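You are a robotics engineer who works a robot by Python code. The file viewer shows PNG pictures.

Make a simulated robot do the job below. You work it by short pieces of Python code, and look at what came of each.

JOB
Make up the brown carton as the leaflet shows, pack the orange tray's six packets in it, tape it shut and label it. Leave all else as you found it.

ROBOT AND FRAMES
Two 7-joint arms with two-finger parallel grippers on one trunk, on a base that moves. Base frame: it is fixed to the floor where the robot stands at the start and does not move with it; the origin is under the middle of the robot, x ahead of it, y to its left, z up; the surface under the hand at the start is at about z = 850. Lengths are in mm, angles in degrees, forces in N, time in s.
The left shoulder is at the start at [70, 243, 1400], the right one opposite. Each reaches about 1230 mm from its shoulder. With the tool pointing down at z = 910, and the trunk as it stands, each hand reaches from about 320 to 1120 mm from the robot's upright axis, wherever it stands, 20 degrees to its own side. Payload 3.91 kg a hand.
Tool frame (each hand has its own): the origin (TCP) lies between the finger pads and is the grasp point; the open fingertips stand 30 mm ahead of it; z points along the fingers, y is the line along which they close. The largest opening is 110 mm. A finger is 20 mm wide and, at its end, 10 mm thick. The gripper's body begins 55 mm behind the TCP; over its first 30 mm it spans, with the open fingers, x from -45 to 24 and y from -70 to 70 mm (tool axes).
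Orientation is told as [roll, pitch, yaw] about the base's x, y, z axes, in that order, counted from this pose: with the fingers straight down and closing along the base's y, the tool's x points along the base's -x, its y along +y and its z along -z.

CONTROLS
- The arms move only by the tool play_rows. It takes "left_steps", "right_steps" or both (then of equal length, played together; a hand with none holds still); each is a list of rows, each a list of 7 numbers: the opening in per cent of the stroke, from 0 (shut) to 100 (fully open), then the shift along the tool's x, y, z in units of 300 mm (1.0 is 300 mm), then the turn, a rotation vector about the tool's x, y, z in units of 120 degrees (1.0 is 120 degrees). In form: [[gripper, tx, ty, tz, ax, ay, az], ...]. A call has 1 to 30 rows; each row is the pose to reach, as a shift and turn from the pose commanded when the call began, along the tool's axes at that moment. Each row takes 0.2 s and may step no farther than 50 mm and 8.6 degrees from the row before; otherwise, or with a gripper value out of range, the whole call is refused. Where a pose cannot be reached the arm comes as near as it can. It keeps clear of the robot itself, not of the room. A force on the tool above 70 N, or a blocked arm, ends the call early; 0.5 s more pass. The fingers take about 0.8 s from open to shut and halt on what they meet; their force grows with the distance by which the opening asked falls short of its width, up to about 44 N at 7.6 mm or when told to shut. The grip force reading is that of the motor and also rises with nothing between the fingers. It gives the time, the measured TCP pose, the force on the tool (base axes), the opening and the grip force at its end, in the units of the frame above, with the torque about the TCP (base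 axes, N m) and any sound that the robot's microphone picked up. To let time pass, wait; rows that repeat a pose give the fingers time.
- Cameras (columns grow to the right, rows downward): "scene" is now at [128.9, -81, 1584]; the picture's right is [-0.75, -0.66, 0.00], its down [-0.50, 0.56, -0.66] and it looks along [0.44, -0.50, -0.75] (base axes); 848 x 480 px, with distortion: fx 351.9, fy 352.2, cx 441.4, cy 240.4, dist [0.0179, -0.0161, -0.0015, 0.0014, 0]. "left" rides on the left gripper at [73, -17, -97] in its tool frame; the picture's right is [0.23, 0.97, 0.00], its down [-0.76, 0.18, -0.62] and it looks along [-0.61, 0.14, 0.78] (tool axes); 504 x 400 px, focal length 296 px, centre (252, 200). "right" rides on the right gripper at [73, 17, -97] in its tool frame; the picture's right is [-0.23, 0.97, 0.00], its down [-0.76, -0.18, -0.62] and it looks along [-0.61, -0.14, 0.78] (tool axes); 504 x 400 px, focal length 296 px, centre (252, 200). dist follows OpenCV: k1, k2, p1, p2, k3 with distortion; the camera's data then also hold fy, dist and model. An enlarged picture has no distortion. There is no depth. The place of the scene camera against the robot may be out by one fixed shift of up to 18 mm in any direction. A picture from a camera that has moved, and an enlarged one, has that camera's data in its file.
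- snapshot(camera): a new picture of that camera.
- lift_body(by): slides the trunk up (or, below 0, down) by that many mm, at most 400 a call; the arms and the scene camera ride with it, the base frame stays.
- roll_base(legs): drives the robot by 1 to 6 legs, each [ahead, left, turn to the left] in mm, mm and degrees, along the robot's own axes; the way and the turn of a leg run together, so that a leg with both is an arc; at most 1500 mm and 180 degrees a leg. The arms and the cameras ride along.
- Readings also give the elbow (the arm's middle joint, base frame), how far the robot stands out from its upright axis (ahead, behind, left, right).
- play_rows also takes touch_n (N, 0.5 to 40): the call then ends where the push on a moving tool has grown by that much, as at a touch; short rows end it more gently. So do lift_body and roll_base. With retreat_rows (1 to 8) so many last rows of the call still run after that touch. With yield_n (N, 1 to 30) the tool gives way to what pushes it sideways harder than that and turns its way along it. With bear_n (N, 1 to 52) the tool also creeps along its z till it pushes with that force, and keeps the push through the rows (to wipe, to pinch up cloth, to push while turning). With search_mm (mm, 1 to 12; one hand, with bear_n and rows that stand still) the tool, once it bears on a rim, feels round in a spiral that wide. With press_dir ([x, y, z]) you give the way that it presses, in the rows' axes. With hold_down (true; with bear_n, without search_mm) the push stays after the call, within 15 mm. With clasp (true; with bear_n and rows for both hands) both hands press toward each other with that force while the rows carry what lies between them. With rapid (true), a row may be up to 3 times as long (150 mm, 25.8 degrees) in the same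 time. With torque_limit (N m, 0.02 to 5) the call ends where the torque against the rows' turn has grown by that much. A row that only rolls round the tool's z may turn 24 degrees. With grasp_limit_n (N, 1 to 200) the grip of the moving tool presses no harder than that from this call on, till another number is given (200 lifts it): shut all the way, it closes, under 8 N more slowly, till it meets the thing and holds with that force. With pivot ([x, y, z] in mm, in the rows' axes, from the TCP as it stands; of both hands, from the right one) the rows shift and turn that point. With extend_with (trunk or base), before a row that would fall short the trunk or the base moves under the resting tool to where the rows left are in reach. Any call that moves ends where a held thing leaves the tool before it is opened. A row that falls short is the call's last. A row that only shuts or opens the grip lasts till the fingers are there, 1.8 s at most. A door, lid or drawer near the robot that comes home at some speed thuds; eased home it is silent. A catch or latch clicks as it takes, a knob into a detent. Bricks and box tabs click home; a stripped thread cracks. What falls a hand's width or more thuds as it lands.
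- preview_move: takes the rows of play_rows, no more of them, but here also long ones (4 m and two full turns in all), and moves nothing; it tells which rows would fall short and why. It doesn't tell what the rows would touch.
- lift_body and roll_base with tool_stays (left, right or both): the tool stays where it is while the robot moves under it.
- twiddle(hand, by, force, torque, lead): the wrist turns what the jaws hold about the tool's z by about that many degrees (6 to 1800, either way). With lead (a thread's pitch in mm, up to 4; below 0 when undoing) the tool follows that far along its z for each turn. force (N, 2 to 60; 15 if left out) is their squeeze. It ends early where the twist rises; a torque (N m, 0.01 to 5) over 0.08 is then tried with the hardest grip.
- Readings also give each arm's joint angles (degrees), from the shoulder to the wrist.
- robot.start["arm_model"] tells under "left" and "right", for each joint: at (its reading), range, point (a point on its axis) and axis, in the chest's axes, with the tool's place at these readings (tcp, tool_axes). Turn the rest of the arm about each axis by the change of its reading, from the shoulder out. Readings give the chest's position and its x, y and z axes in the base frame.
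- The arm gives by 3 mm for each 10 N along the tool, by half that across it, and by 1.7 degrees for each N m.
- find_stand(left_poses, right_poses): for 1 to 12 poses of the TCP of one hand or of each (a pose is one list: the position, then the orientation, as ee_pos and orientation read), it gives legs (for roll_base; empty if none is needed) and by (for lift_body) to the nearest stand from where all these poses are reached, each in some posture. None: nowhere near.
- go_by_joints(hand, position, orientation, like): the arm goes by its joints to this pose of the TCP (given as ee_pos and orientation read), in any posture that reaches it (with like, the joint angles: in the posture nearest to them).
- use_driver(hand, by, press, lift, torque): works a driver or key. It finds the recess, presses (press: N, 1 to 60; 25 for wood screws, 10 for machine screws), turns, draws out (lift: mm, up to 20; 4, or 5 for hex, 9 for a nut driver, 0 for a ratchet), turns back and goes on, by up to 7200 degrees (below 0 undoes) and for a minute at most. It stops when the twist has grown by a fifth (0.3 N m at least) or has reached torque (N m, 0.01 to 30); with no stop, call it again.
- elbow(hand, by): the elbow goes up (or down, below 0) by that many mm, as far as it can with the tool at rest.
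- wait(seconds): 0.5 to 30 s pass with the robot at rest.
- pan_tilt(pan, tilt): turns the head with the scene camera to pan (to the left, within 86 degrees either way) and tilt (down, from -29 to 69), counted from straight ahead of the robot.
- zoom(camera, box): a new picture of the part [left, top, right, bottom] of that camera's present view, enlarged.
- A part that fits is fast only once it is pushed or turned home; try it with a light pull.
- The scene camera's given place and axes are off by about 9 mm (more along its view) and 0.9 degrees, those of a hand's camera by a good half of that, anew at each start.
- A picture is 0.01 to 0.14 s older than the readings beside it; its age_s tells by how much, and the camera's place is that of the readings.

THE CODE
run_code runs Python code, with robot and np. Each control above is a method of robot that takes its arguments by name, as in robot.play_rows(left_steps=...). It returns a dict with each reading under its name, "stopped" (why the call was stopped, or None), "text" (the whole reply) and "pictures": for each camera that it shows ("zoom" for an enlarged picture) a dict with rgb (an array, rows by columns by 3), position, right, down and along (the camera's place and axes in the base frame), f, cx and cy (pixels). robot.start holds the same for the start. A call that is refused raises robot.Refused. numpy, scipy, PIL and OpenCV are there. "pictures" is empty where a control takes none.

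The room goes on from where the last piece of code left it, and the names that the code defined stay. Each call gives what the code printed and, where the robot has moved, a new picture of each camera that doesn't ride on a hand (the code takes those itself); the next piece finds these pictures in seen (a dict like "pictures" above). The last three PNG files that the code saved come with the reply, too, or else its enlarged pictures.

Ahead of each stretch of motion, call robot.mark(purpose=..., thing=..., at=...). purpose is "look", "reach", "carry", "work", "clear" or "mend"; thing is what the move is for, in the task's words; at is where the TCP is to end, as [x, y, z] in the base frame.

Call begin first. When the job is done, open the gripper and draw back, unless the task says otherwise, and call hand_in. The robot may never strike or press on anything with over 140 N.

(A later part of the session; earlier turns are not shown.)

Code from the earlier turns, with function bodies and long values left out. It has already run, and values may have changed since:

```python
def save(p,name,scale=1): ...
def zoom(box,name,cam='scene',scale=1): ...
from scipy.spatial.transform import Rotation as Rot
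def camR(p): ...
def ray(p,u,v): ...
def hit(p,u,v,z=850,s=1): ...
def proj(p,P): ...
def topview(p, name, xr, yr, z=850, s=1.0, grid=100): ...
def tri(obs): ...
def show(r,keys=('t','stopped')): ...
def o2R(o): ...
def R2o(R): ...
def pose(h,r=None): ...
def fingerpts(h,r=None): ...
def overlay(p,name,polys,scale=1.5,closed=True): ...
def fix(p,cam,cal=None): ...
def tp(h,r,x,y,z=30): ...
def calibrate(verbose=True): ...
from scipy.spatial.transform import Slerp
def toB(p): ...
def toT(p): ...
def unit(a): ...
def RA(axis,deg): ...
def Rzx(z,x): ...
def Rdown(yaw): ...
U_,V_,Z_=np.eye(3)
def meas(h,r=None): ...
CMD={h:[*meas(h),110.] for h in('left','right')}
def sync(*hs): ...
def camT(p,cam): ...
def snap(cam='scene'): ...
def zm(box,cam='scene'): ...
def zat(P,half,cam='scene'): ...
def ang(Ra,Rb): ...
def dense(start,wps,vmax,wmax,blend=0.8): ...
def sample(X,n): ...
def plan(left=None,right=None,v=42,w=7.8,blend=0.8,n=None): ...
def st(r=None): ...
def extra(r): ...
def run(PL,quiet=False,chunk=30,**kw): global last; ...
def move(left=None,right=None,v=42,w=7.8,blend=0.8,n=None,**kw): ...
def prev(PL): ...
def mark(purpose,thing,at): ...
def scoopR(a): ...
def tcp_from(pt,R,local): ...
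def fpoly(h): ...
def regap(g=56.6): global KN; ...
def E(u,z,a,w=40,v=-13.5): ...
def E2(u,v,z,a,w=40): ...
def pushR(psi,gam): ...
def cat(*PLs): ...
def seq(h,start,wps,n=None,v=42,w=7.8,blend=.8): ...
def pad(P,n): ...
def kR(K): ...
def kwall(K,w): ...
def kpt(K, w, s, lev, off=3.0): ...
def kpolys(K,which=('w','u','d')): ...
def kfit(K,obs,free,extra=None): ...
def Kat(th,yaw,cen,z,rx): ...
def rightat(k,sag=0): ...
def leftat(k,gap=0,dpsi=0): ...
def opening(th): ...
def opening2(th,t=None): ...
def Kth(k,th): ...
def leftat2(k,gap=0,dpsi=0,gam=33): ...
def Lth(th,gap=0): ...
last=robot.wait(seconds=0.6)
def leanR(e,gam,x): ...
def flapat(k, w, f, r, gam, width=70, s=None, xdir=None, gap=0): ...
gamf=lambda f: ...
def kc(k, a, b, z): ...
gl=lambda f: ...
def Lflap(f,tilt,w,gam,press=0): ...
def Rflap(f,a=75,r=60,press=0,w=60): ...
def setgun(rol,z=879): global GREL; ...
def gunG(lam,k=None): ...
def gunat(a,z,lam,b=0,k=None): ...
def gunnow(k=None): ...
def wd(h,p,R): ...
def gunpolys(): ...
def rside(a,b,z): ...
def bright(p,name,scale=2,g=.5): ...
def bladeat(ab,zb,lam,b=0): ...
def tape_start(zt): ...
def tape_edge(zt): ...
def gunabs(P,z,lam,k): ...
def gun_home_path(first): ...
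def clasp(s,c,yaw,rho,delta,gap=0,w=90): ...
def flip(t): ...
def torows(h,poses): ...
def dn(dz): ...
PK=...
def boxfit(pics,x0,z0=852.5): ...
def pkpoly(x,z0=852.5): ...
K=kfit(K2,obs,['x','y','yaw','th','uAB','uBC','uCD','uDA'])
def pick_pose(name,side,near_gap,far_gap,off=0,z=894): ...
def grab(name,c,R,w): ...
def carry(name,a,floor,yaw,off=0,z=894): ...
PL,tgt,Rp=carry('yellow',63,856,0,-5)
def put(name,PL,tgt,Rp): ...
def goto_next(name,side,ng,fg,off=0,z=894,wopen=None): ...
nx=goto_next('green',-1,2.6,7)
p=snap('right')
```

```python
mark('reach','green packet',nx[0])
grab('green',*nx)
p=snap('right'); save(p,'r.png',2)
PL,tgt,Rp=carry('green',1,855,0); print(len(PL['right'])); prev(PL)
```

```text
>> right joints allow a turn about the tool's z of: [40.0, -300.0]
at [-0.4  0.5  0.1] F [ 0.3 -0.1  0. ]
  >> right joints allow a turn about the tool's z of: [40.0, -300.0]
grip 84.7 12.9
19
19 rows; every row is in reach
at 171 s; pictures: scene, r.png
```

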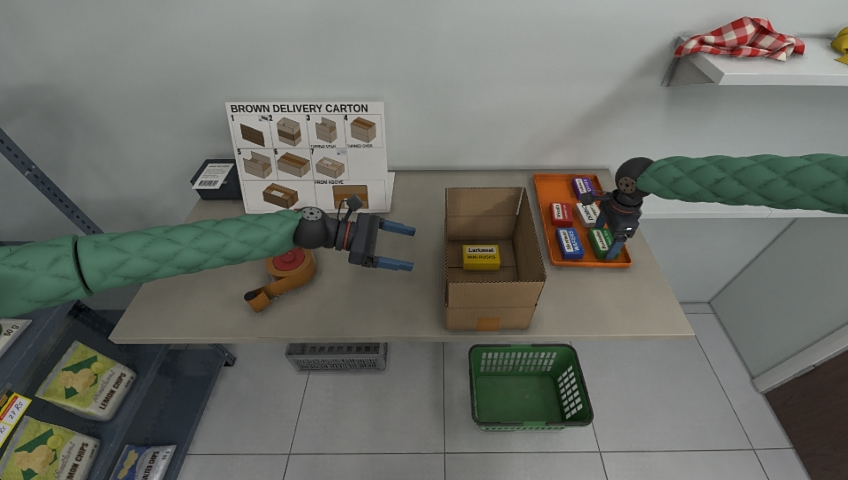

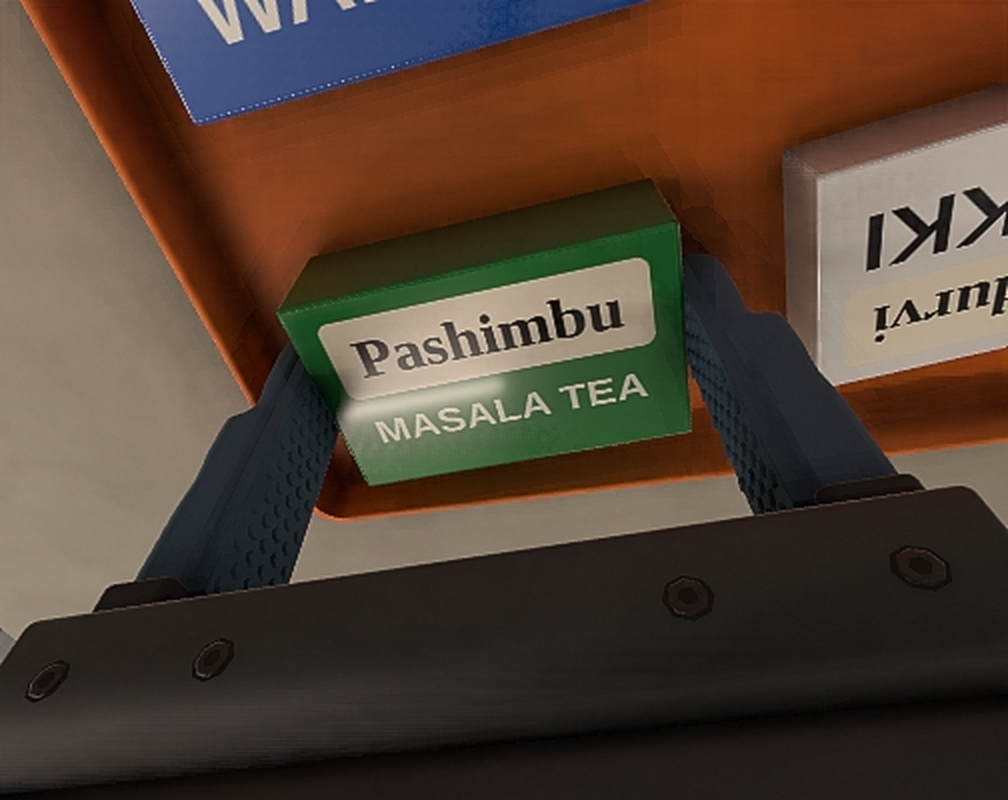

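```python
ok=put('green',PL,tgt,Rp); print(ok)
p=snap('right'); save(p,'r.png',2)
```

```text
>> right joints allow a turn about the tool's z of: [100.0, -250.0]
above [-0.1  0.6 50.1] F [-0.2  0.1  0.2] w 84.7
  >> right joints allow a turn about the tool's z of: [100.0, -250.0]
down [ 0.6 -0.3  0.5] F [-0.1 -0.3  5. ]
True
at 177 s; pictures: scene, r.png
```

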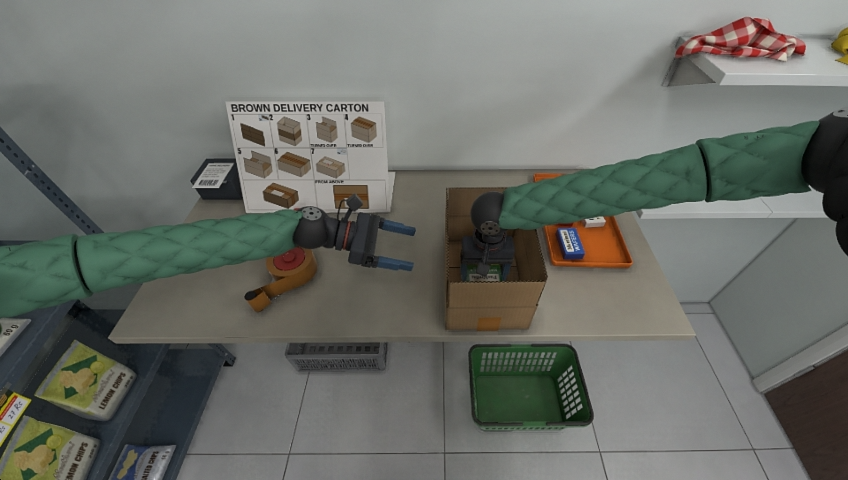

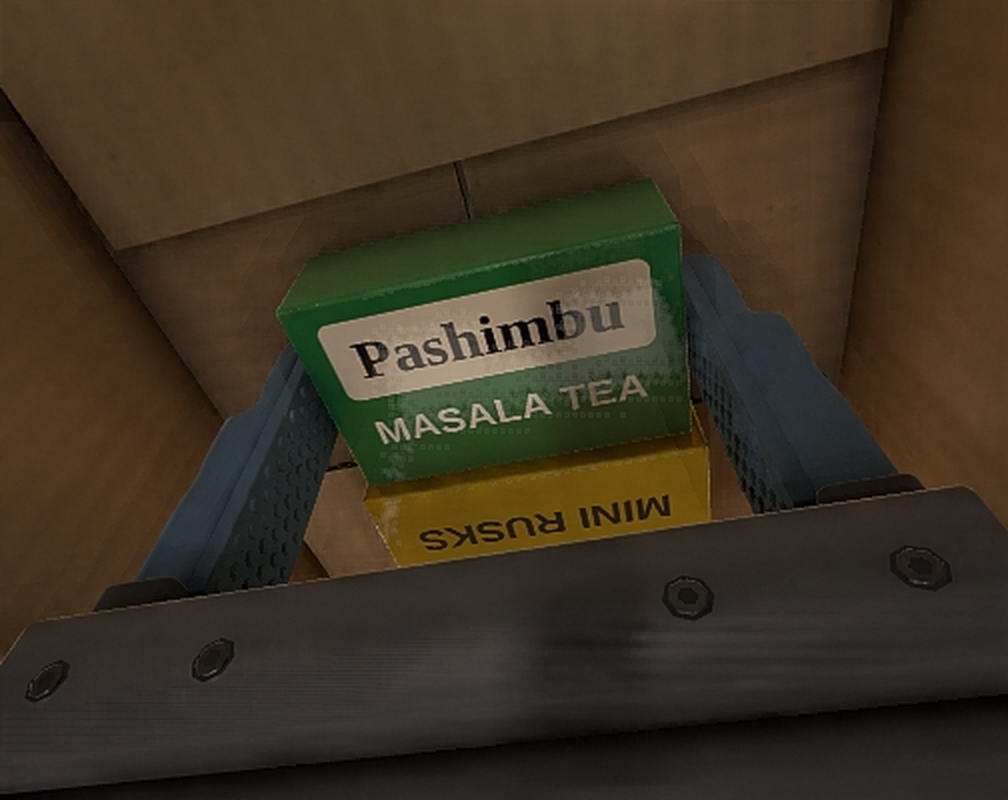

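```python
print({k:np.round(d['x'],1) for k,d in PK.items()})
nx=goto_next('white',-1,7,7)
```

```text
{'yellow': array([ 982.2, -334.5,    3. ,   90.1,   59.5,   24.4]), 'purple': array([ 993. , -430.5,   -1. ,   80.2,   49.2,   20. ]), 'red': array([ 883.9, -338.2,   -6.5,   74.7,   54.4,   18.7]), 'white': array([ 881.3, -418.3,    4.2,   80.2,   53.9,   17.5]), 'blue': array([ 771.1, -333.3,    0.4,   89.2,   48.9,   22.2]), 'green': array([ 768.1, -421.5,    0.5,   84.5,   53.3,   26. ])}
21 every row is in reach
  >> right joints allow a turn about the tool's z of: [50.0, -280.0]
at 184 s; pictures: scene, r.png
```

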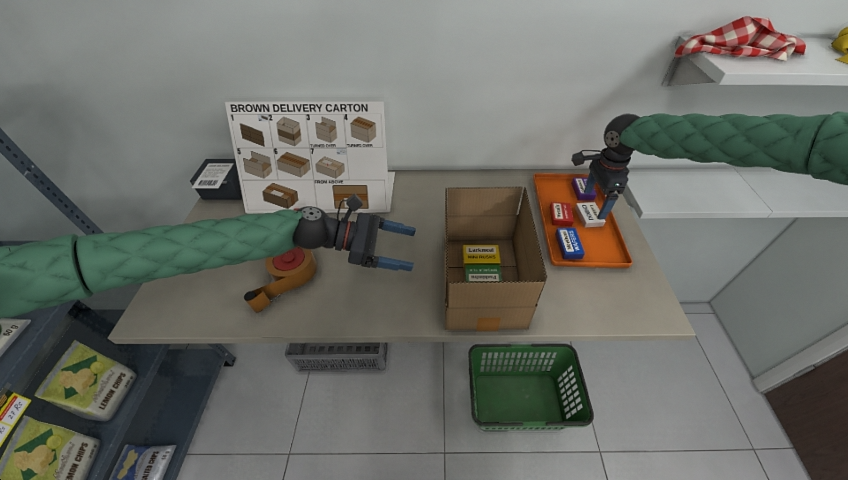

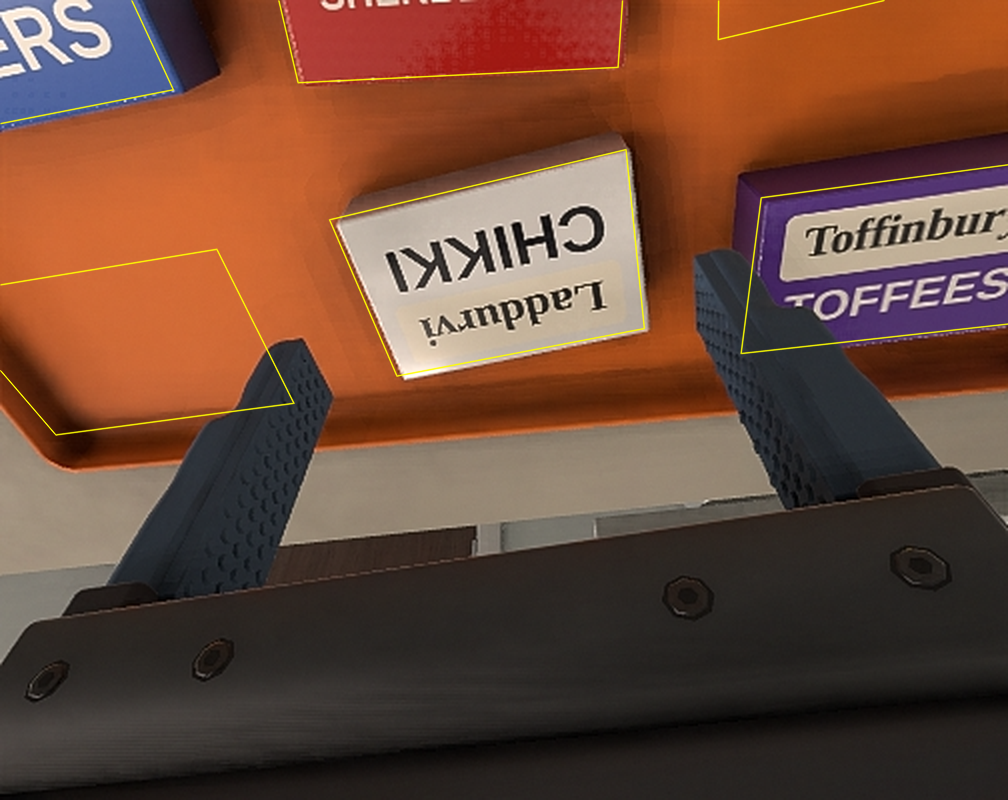

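```python
c,R,w=nx; c=c+[0,0,-3]
grab('white',c,R,w)
if 76<last['right_grip_width']<84:
    PL,tgt,Rp=carry('white',1,882,0,z=891); prev(PL)
    ok=put('white',PL,tgt,Rp); print(ok)
p=snap('right'); save(p,'r.png',2)
```

```text
>> right joints allow a turn about the tool's z of: [50.0, -280.0]
at [-0.4  1.   0.4] F [-0.7 -0.4 -0.1]
  >> right joints allow a turn about the tool's z of: [50.0, -280.0]
grip 79.7 11.9
18 rows; every row is in reach
  >> right joints allow a turn about the tool's z of: [100.0, -250.0]
above [ 1.9  0.7 45.8] F [ 0.3  0.4 -1.6] w 79.2
  >> right joints allow a turn about the tool's z of: [100.0, -250.0]
down [-2.4  0.5  1.6] F [-0.2 -0.6  3.3]
True
at 192 s; pictures: scene, r.png
```

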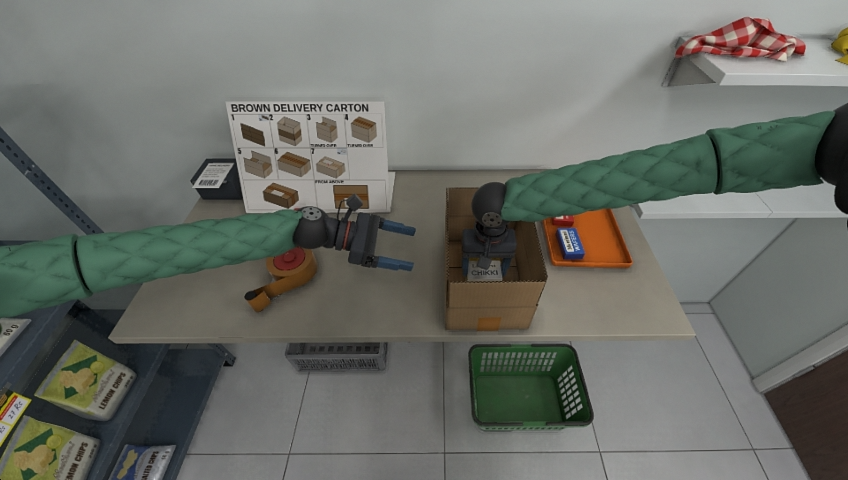

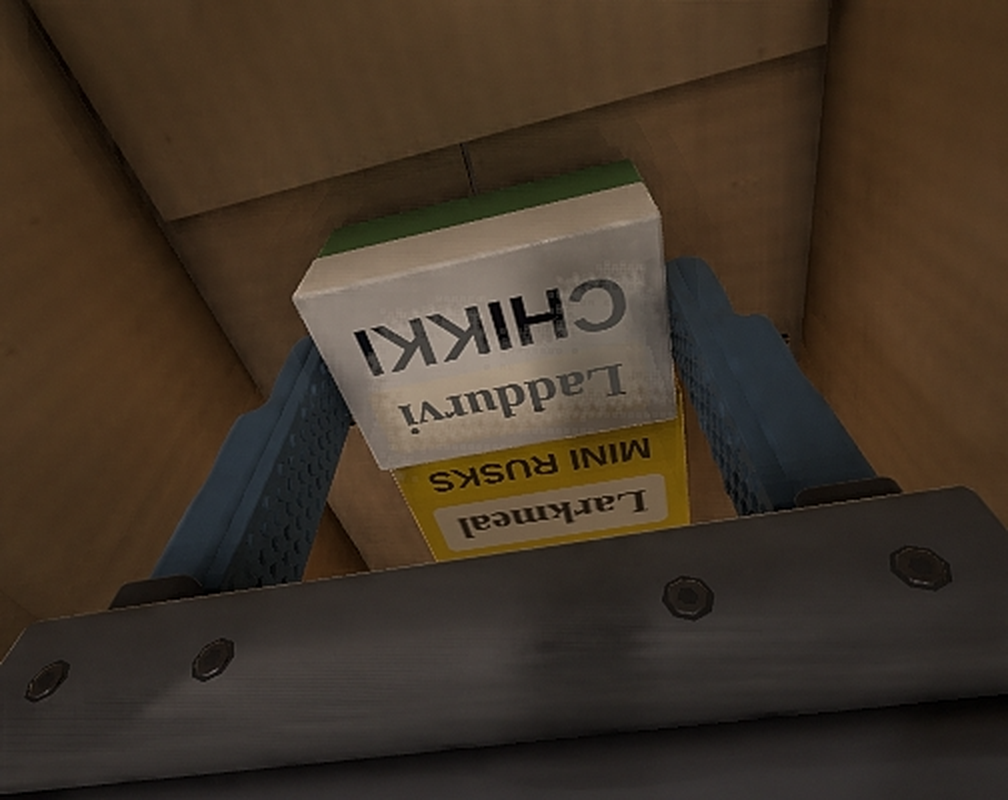

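```python
nx=goto_next('red',-1,7,9,z=891)
```

```text
21 every row is in reach
  >> right joints allow a turn about the tool's z of: [40.0, -300.0]
at 198 s; pictures: scene, r.png
```

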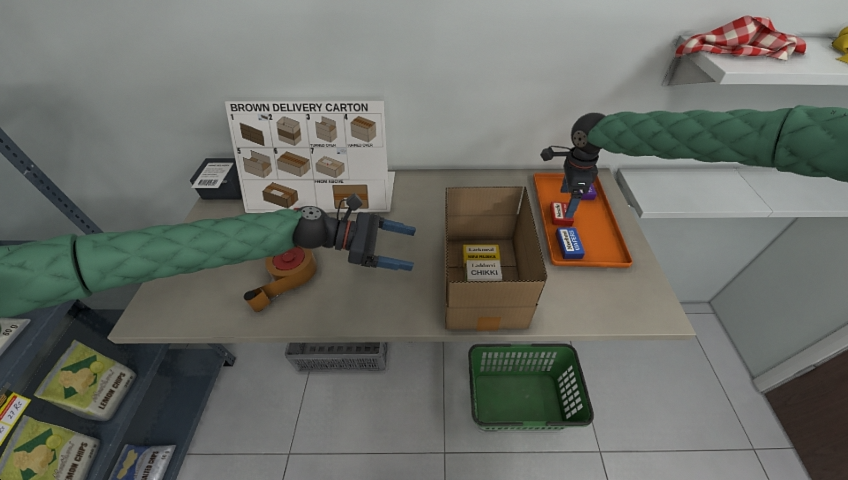

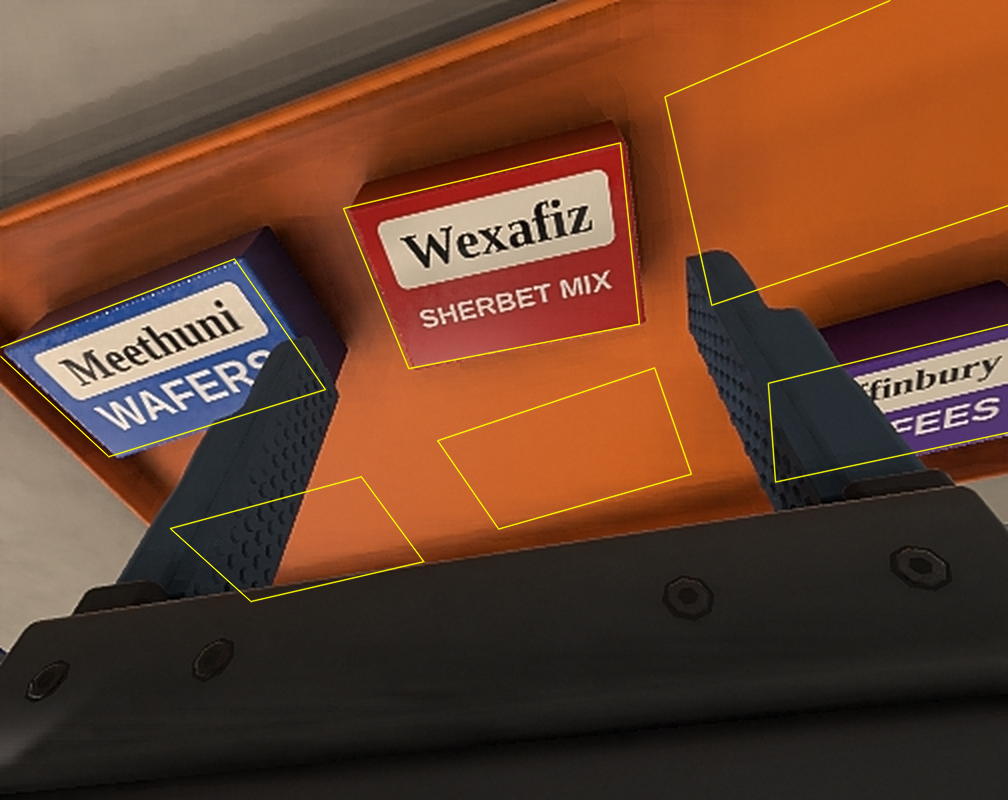

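```python
grab('red',*nx)
if 71<last['right_grip_width']<79:
    PL,tgt,Rp=carry('red',64,882.5,0,z=891); prev(PL)
    ok=put('red',PL,tgt,Rp); print(ok)
p=snap('right'); save(p,'r.png',2)
```

```text
>> right joints allow a turn about the tool's z of: [40.0, -300.0]
at [ 0.3  1.3 -2.9] F [-0.5 -0.3  0.8]
  >> right joints allow a turn about the tool's z of: [40.0, -300.0]
grip 74.6 12.5
19 rows; every row is in reach
  >> right joints allow a turn about the tool's z of: [100.0, -240.0]
above [ 3.2  3.8 44.2] F [ 0.2  0.  -0.8] w 74.6
  >> right joints allow a turn about the tool's z of: [100.0, -240.0]
down [-1.2 -3.5  2.3] F [-1.  -0.2  2.7]
True
at 207 s; pictures: scene, r.png
```

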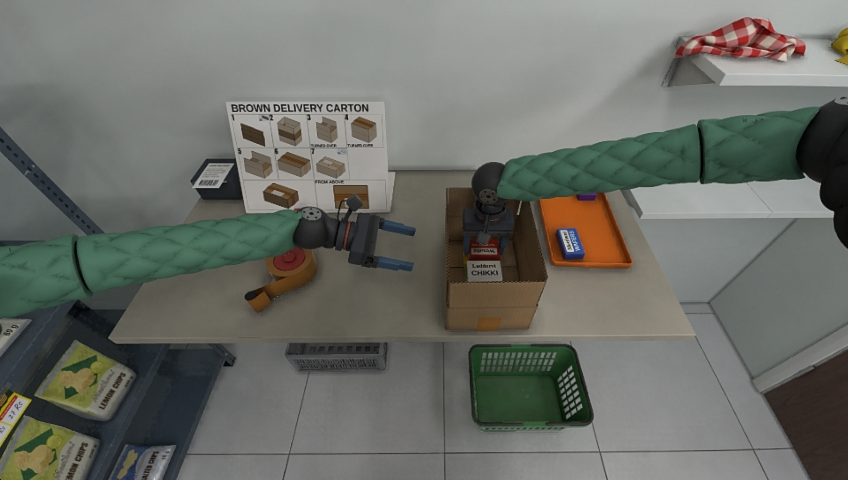

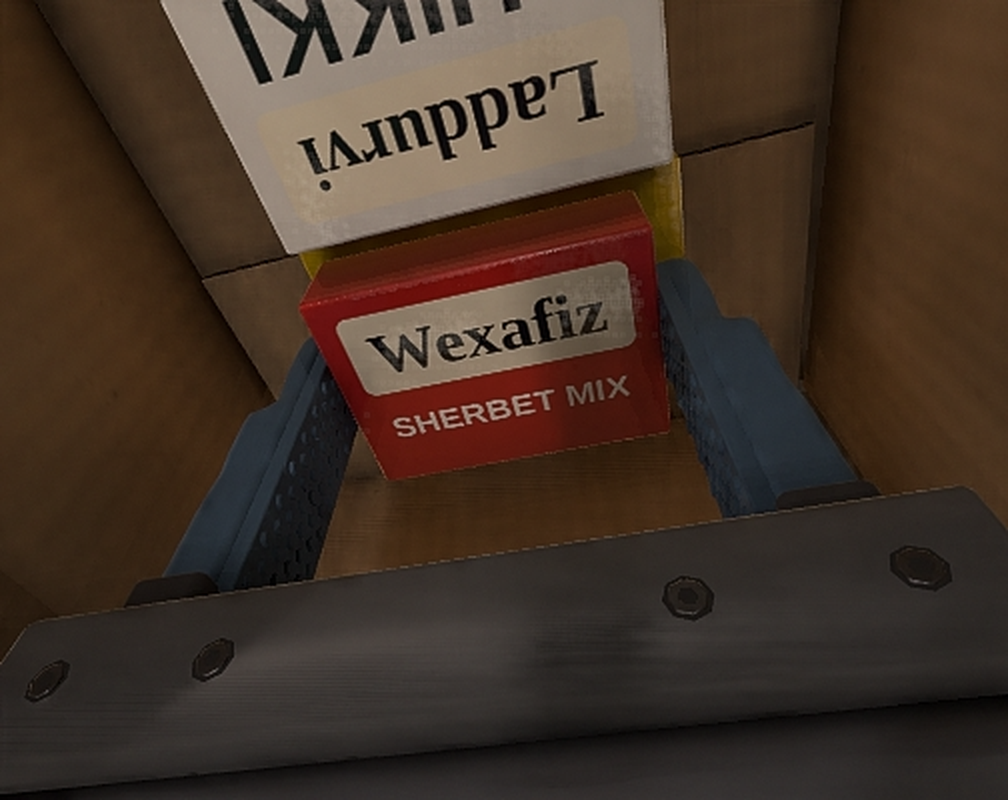

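```python
nx=goto_next('blue',1,2.6,9,z=893)
```

```text
21 every row is in reach
  >> right joints allow a turn about the tool's z of: [210.0, -130.0]
at 212 s; pictures: scene, r.png
```

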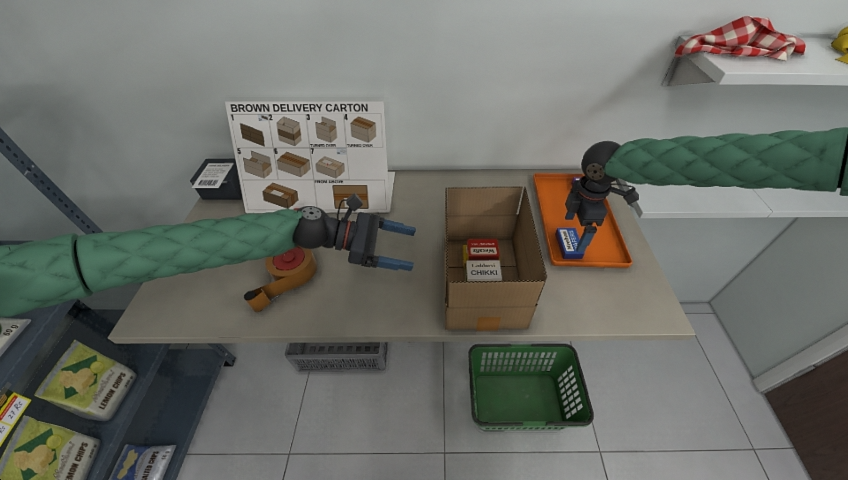

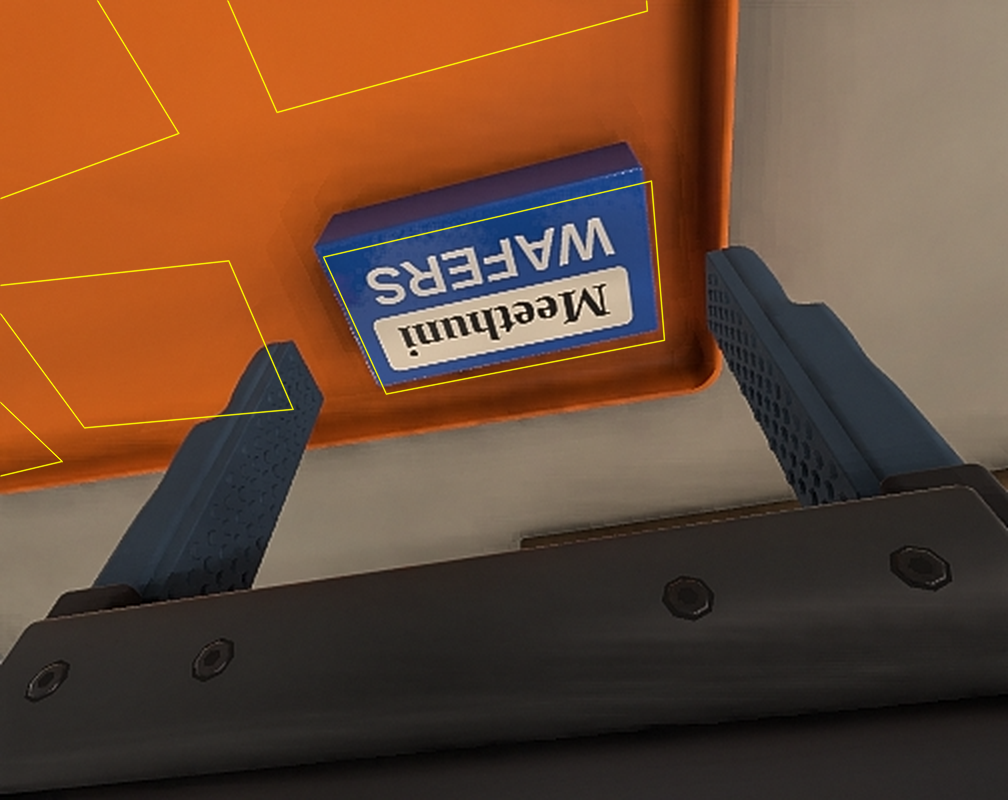

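```python
q=snap('right')
P=np.array([hit(q,u,v,878.2,2) for u,v in [(316,245),(641,168),(657,331),(380,386)]]); print(P, P.mean(0))
for z in (864,868,872): print(z,[hit(q,u,v,z,2) for u,v in [(738,50),(728,240),(724,100)]])
print(hit(q,678,100,856,2),hit(q,680,250,856,2))
print(nx, meas('right')[0])
z=zm([280,40,400,210],'right'); save(z,'z.png',1)
```

```text
[[ 816.3 -361.   878.2]
 [ 728.9 -361.8  878.2]
 [ 728.1 -312.9  878.2]
 [ 816.2 -311.9  878.2]] [ 772.4 -336.9  878.2]
864 [array([ 701.4, -379.7,  864. ]), array([ 703.5, -330.3,  864. ]), array([ 704.7, -369.1,  864. ])]
868 [array([ 702.6, -380.5,  868. ]), array([ 704.6, -332.3,  868. ]), array([ 705.8, -370.2,  868. ])]
872 [array([ 703.8, -381.4,  872. ]), array([ 705.8, -334.4,  872. ]), array([ 707. , -371.3,  872. ])]
[ 714.4 -369.6  856. ] [ 715.7 -326.2  856. ]
(array([ 774.3, -333.3,  893. ]), array([[ 0., -1.,  0.],
       [-1., -0.,  0.],
       [ 0.,  0., -1.]]), np.float64(100.75864035193806)) [ 771.1 -335.7  933.6]
at 212 s; pictures: z.png
```

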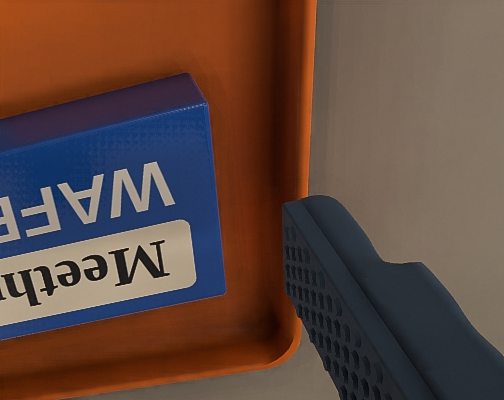

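```python
c,R,w=nx; c=np.array([775.2,-336.5,893.])
grab('blue',c,R,w)
if 85<last['right_grip_width']<93:
    PL,tgt,Rp=carry('blue',-58,858,180,z=893); prev(PL)
    print([ (np.round(x[0]),round(np.degrees(np.arctan2(-x[1][1,0],-x[1][0,0])))) for x in PL['right']])
p=snap('right'); save(p,'r.png',2)
```

```text
>> right joints allow a turn about the tool's z of: [220.0, -120.0]
at [ 0.9  0.1 -0.3] F [ 1.1  0.1 -0.2]
  >> right joints allow a turn about the tool's z of: [220.0, -120.0]
grip 88.7 11.5
19 rows; every row is in reach
[(array([ 775., -336.,  910.]), 90), (array([ 774., -334.,  941.]), 92), (array([ 768., -326.,  970.]), 97), (array([ 760., -316.,  996.]), 105), (array([ 752., -304., 1022.]), 112), (array([ 744., -293., 1047.]), 120), (array([ 736., -282., 1073.]), 127), (array([ 725., -267., 1093.]), 135), (array([ 708., -242., 1102.]), 142), (array([ 687., -213., 1105.]), 150), (array([ 666., -184., 1107.]), 157), (array([ 645., -154., 1109.]), 165), (array([ 624., -125., 1111.]), 172), (array([ 608., -103., 1103.]), 178), (array([ 603.,  -96., 1073.]), 180), (array([ 603.,  -96., 1032.]), 180), (array([603., -96., 992.]), 180), (array([603., -96., 957.]), 180), (array([603., -96., 940.]), 180)]
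at 215 s; pictures: scene, r.png
```

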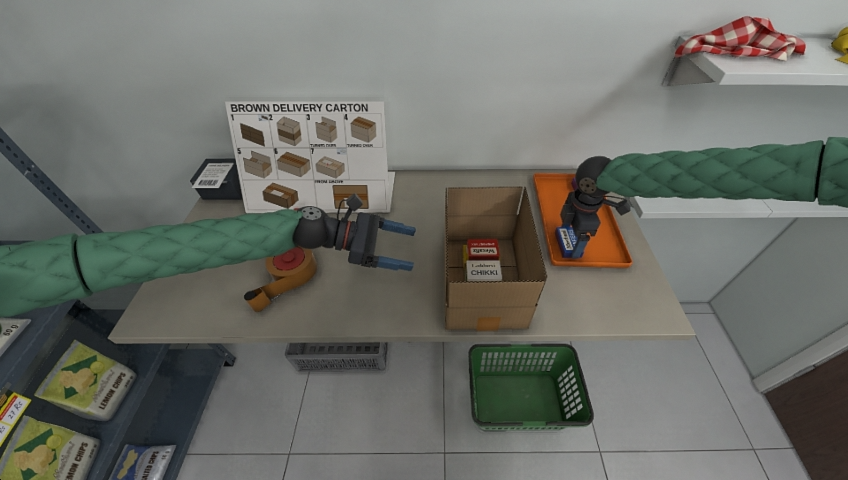

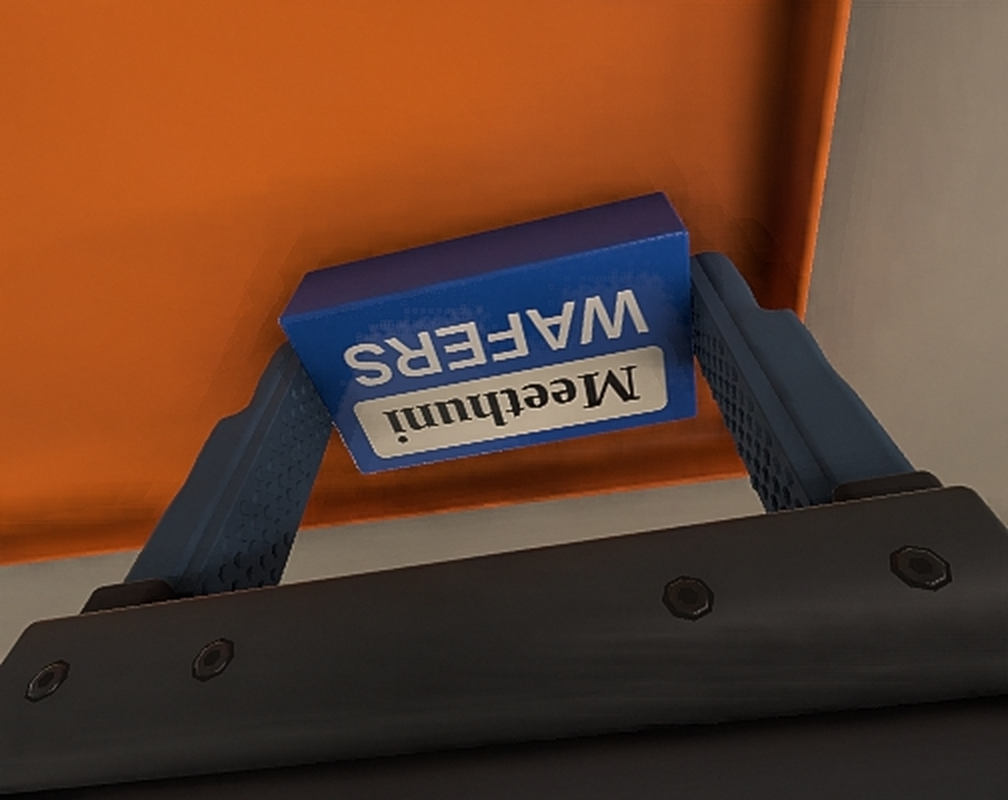

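```python
PL,tgt,Rp=carry('blue',-61,858,180,z=893)
ok=put('blue',PL,tgt,Rp); print(ok)
p=snap('right'); save(p,'r.png',2)
```

```text
>> right joints allow a turn about the tool's z of: [280.0, -80.0]
above [ 0.3 -1.9 43.4] F [ 0.5  0.2 -0.5] w 88.6
  >> right joints allow a turn about the tool's z of: [310.0, -80.0]
down [0.9 1.7 1.5] F [-0.9  0.1  1.3]
True
at 221 s; pictures: scene, r.png
```

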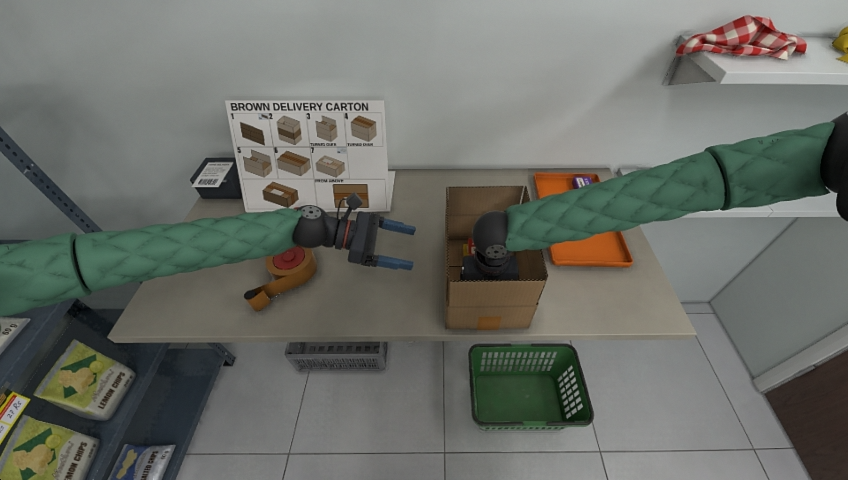

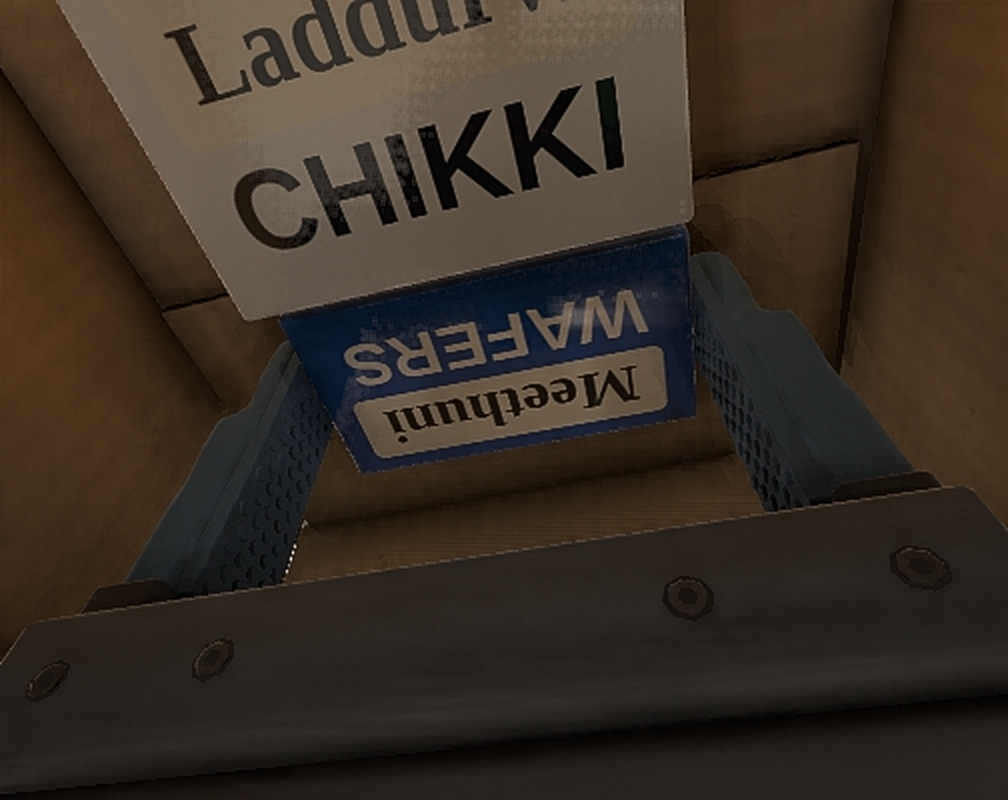

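```python
nx=goto_next('purple',1,8,5,z=892)
print(nx)
```

```text
24 every row is in reach
  >> right joints allow a turn about the tool's z of: [250.0, -90.0]
(array([ 991.5, -430.5,  892. ]), array([[-0., -1.,  0.],
       [-1.,  0.,  0.],
       [ 0.,  0., -1.]]), np.float64(93.2274347586725))
at 228 s; pictures: scene, r.png
```

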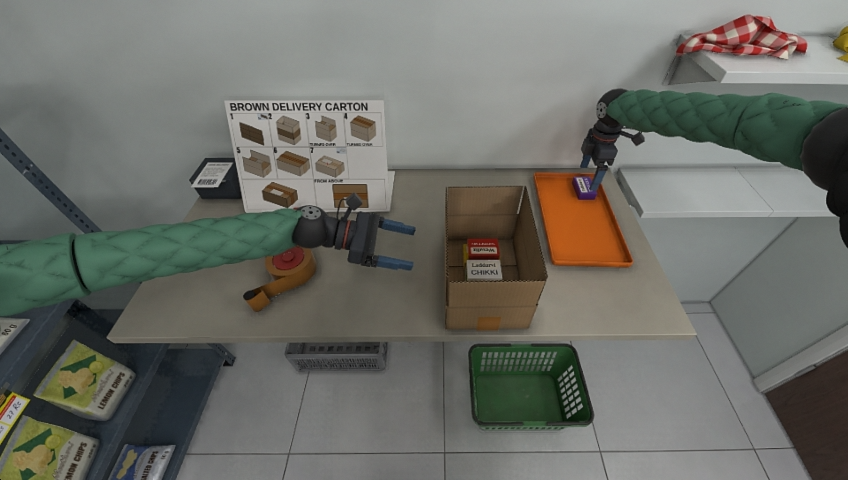

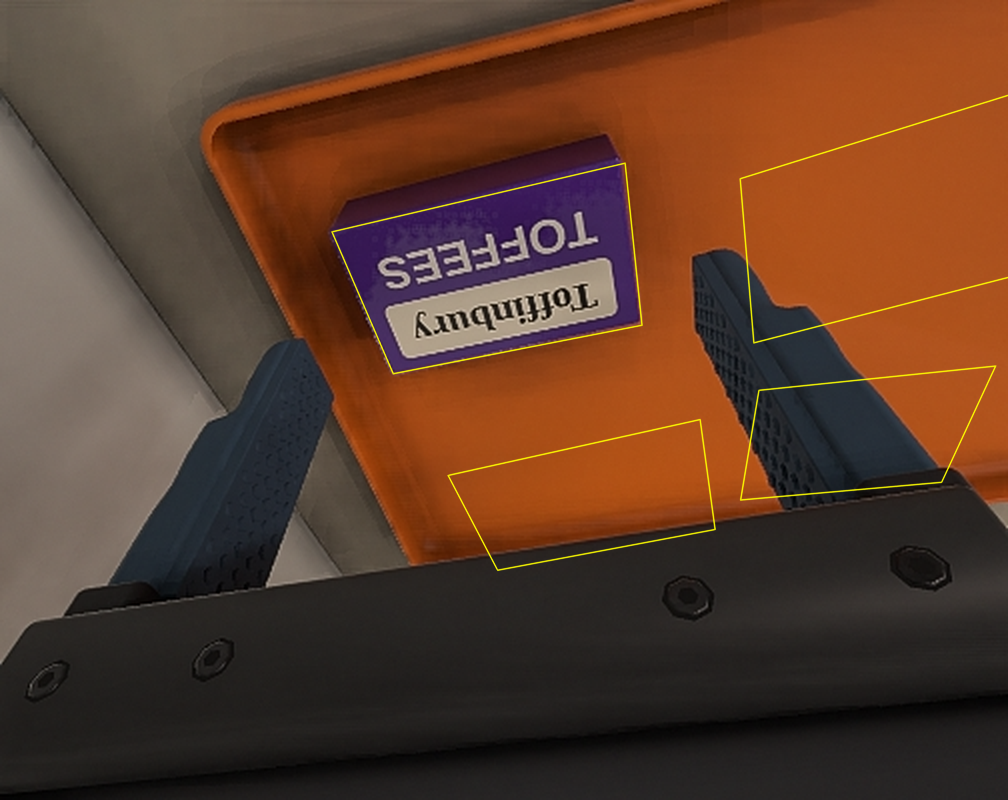

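```python
q=snap('right'); print(hit(q,268,200,856,2),hit(q,240,210,868,2))
grab('purple',*nx)
if 76<last['right_grip_width']<84:
    PL,tgt,Rp=carry('purple',-60.5,881,180,z=892); prev(PL)
    ok=put('purple',PL,tgt,Rp); print(ok)
p=snap('right'); save(p,'r.png',2)
```

```text
[1055. -463.  856.] [1058.3 -465.3  868. ]
  >> right joints allow a turn about the tool's z of: [250.0, -90.0]
at [-1.3  1.1 -2.1] F [ 0.1  0.4 -0.6]
  >> right joints allow a turn about the tool's z of: [250.0, -90.0]
grip 79.5 12.5
21 rows; every row is in reach
  >> right joints allow a turn about the tool's z of: [280.0, -80.0]
above [-0.7  1.4 41.8] F [ 0.  -0.2 -0.2] w 79.4
  >> right joints allow a turn about the tool's z of: [280.0, -80.0]
down [-1.6  1.5  1.5] F [ 0.8 -0.2  1. ]
True
at 238 s; pictures: scene, r.png
```

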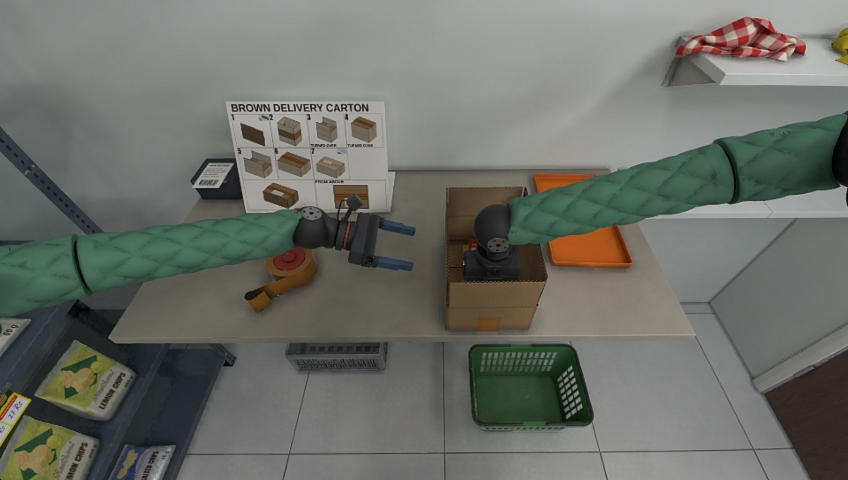

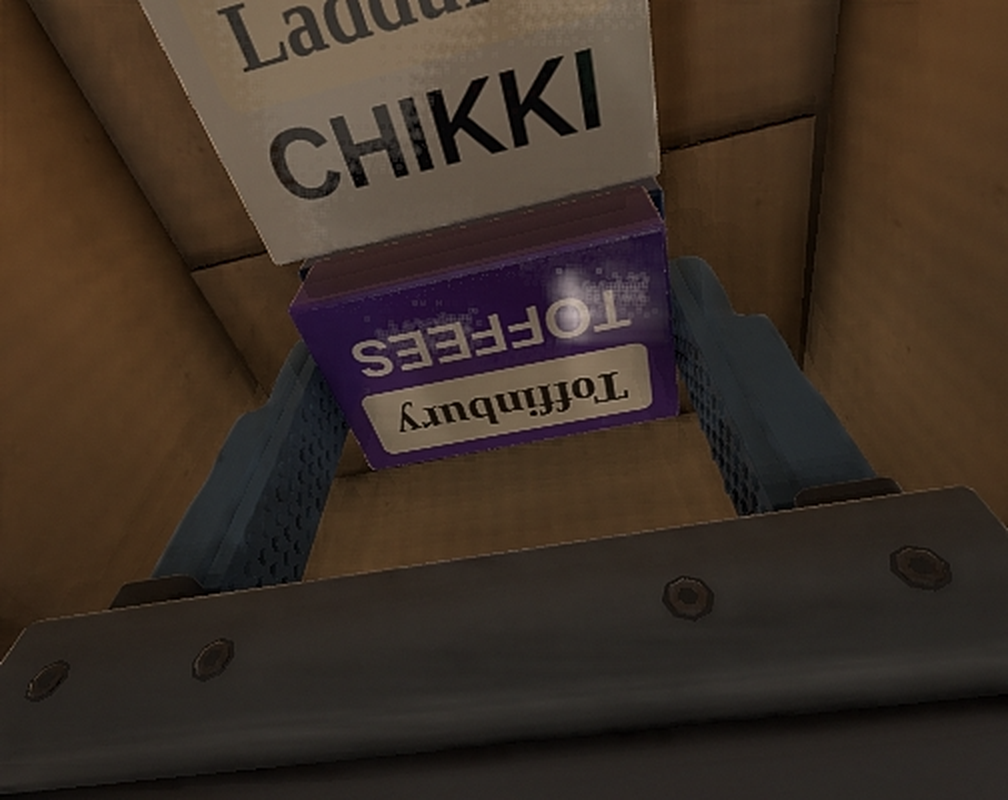

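```python
import linecache
keys=[k for k in linecache.cache if k.startswith('<')]
print(len(keys), keys[:3], keys[-3:])
SRC={}
for k in keys:
    try: SRC[k]=''.join(linecache.cache[k][2])
    except Exception as e: pass
for k,s in SRC.items():
    if 'flapat' in s or 'gunat' in s: print(k,len(s), 'flapat' in s, 'gunat' in s)
```

```text
0 [] []
at 238 s; pictures: none, as the robot has not moved
```

```python
sync('left')
Ksq=dict(K); Ksq['th']=90; Ksq['x']=K['x']+90*np.cos(np.radians(K['th']))
gamf=lambda f: np.interp(f,[0,90,125],[25,21,19])
LF=lambda f,gap=0: flapat(Ksq,'AB',f,62,gamf(f),70,gap=gap)
RF=lambda f,gap=0: flapat(Ksq,'CD',f,62,gamf(f),70,xdir=U_,gap=gap)
Lpre=LF(0,12); Rpre=RF(-2,12); print(Lpre[0],Rpre[0])
p0,R0_,_=CMD['right']; pl,Rl,_=CMD['left']; sl=Slerp([0,1],Rot.from_matrix([Rl,Lpre[1]])); print('left turn',ang(Rl,Lpre[1]) if 1 else 0)
Lp=seq('left',CMD['left'],[(np.array([740,70,1075.]),sl(.4).as_matrix(),80),(np.array([835,-40,1115.]),sl(.8).as_matrix(),70),(Lpre[0]+[10,0,50],Lpre[1]),Lpre],blend=.7)
Rp=[(p0,R0_,92)]*2+seq('right',(p0,R0_,92),[(np.array([p0[0],p0[1],1105.]),),(np.array([505,-96,1112.]),leanR(-U_,20,U_),70),(Rpre[0]+[-3,0,30],Rpre[1]),Rpre],blend=.6,n=len(Lp)-2)
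PL={'left':Lp,'right':Rp}; prev(PL)
for (p,R,w),(p2,R2,w2) in zip(Lp,Rp): print(np.round(p),'tips',np.round(p+R@[0,45,30]),np.round(p+R@[0,-45,30]),'|',np.round(p2),np.round(p2+30*R2[:,2]))
print(robot.preview_move(left_steps=torows('left',[Lp[8],Lpre,LF(60),LF(122)]),right_steps=torows('right',[Rp[8],Rpre,RF(60),RF(122)]))['text'])
```

```text
[ 827.5  -96.6 1044.1] [ 491.3  -95.3 1043.2]
left turn 99.33001199933378
16 rows; every row is in reach
[666.  94. 994.] tips [620.  68. 984.] [710.  64. 985.] | [600. -96. 918.] [600. -96. 888.]
[ 679.   90. 1009.] tips [631.  69. 995.] [ 720.   56. 1000.] | [600. -96. 918.] [600. -96. 888.]
[ 694.   85. 1025.] tips [ 645.   70. 1008.] [ 732.   47. 1016.] | [600. -96. 929.] [600. -96. 899.]
[ 709.   80. 1042.] tips [ 660.   71. 1022.] [ 743.   38. 1033.] | [600. -96. 953.] [600. -96. 923.]
[ 725.   75. 1058.] tips [ 675.   73. 1036.] [ 754.   30. 1049.] | [600. -96. 983.] [600. -96. 953.]
[ 740.   66. 1072.] tips [ 692.   70. 1048.] [ 765.   19. 1062.] | [ 600.  -96. 1013.] [600. -96. 983.]
[ 758.   50. 1082.] tips [ 712.   60. 1056.] [ 777.    0. 1071.] | [ 600.  -96. 1043.] [ 600.  -96. 1013.]
[ 775.   29. 1090.] tips [ 732.   46. 1062.] [ 790.  -21. 1077.] | [ 599.  -96. 1072.] [ 600.  -96. 1042.]
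[ 793.    8. 1097.] tips [ 754.   31. 1068.] [ 803.  -43. 1083.] | [ 593.  -96. 1095.] [ 594.  -96. 1065.]
[ 811.  -13. 1105.] tips [ 776.   16. 1075.] [ 816.  -64. 1088.] | [ 575.  -96. 1106.] [ 577.  -96. 1076.]
[ 827.  -33. 1111.] tips [ 797.    0. 1081.] [ 827.  -84. 1091.] | [ 549.  -96. 1109.] [ 555.  -96. 1079.]
[ 835.  -54. 1109.] tips [ 810.  -16. 1080.] [ 830. -104. 1087.] | [ 524.  -96. 1109.] [ 532.  -96. 1080.]
[ 836.  -75. 1101.] tips [ 818.  -33. 1073.] [ 828. -123. 1077.] | [ 504.  -96. 1099.] [ 515.  -96. 1070.]
[ 835.  -91. 1085.] tips [ 821.  -47. 1058.] [ 823. -137. 1059.] | [ 493.  -95. 1076.] [ 505.  -95. 1049.]
[ 831.  -96. 1060.] tips [ 818.  -51. 1033.] [ 818. -141. 1033.] | [ 491.  -95. 1054.] [ 503.  -95. 1027.]
[ 828.  -97. 1044.] tips [ 815.  -52. 1017.] [ 815. -142. 1017.] | [ 491.  -95. 1043.] [ 504.  -95. 1016.]
every row is in reach
at 238 s; pictures: scene
```

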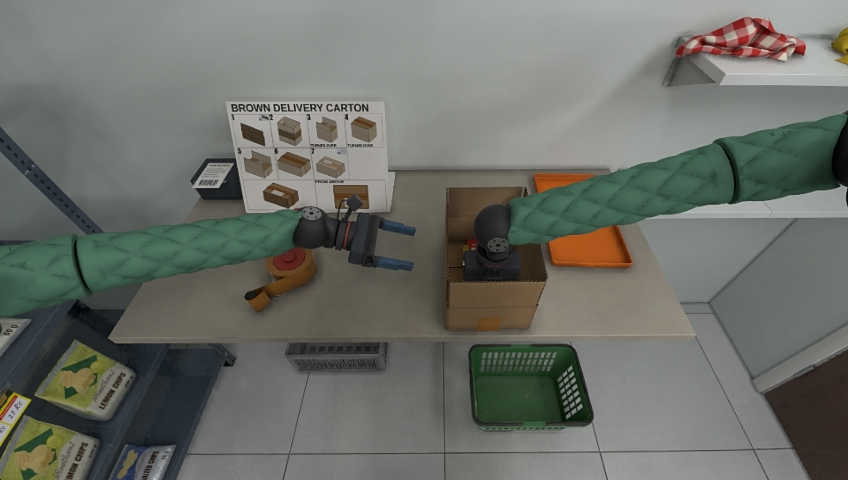

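```python
mark('reach','brown carton',Rpre[0])
run({'left':Lp[:8],'right':Rp[:8]},quiet=True); qin=snap('right'); bright(qin,'in.png',2,.7)
run({'left':Lp[8:],'right':Rp[8:]},grasp_limit_n=200)
print(meas('left')[0]-CMD['left'][0],meas('right')[0]-CMD['right'][0])
q1=zm([400,140,600,345]); overlay(q1,'z1.png',kpolys(K,'u'))
ql=snap('left'); overlay(ql,'l.png',kpolys(K,'u'),2)
```

```text
>> left joints allow a turn about the tool's z of: [260.0, -110.0] | right joints allow a turn about the tool's z of: [270.0, -70.0]
  >> left joints allow a turn about the tool's z of: [220.0, -130.0] | right joints allow a turn about the tool's z of: [300.0, -130.0]
t 243.5 stopped: None
  L [ 828.5  -97.1 1045.2] z [-0.42, 0.01, -0.91] x [-0.91, -0.0, 0.42] F [ 0.4  0.6 -0.4] M [0.02, 0.04, 0.01] w 71.1 gf 0.0 q [  85    9 -102   67  110  -90   55] err 1.6 0.4
  R [ 491.9  -97.  1043.2] z [0.42, 0.0, -0.91] x [0.91, -0.0, 0.42] F [-0.3  0.7  0.5] M [0.02, 0.01, 0.04] w 70.6 gf 0.1 q [  89   39 -118  143   41  -82  -67] err 1.8 0.4
[ 1.  -0.5  1.1] [ 0.6 -1.7 -0. ]
at 244 s; pictures: scene, in.png, z1.png, l.png
```

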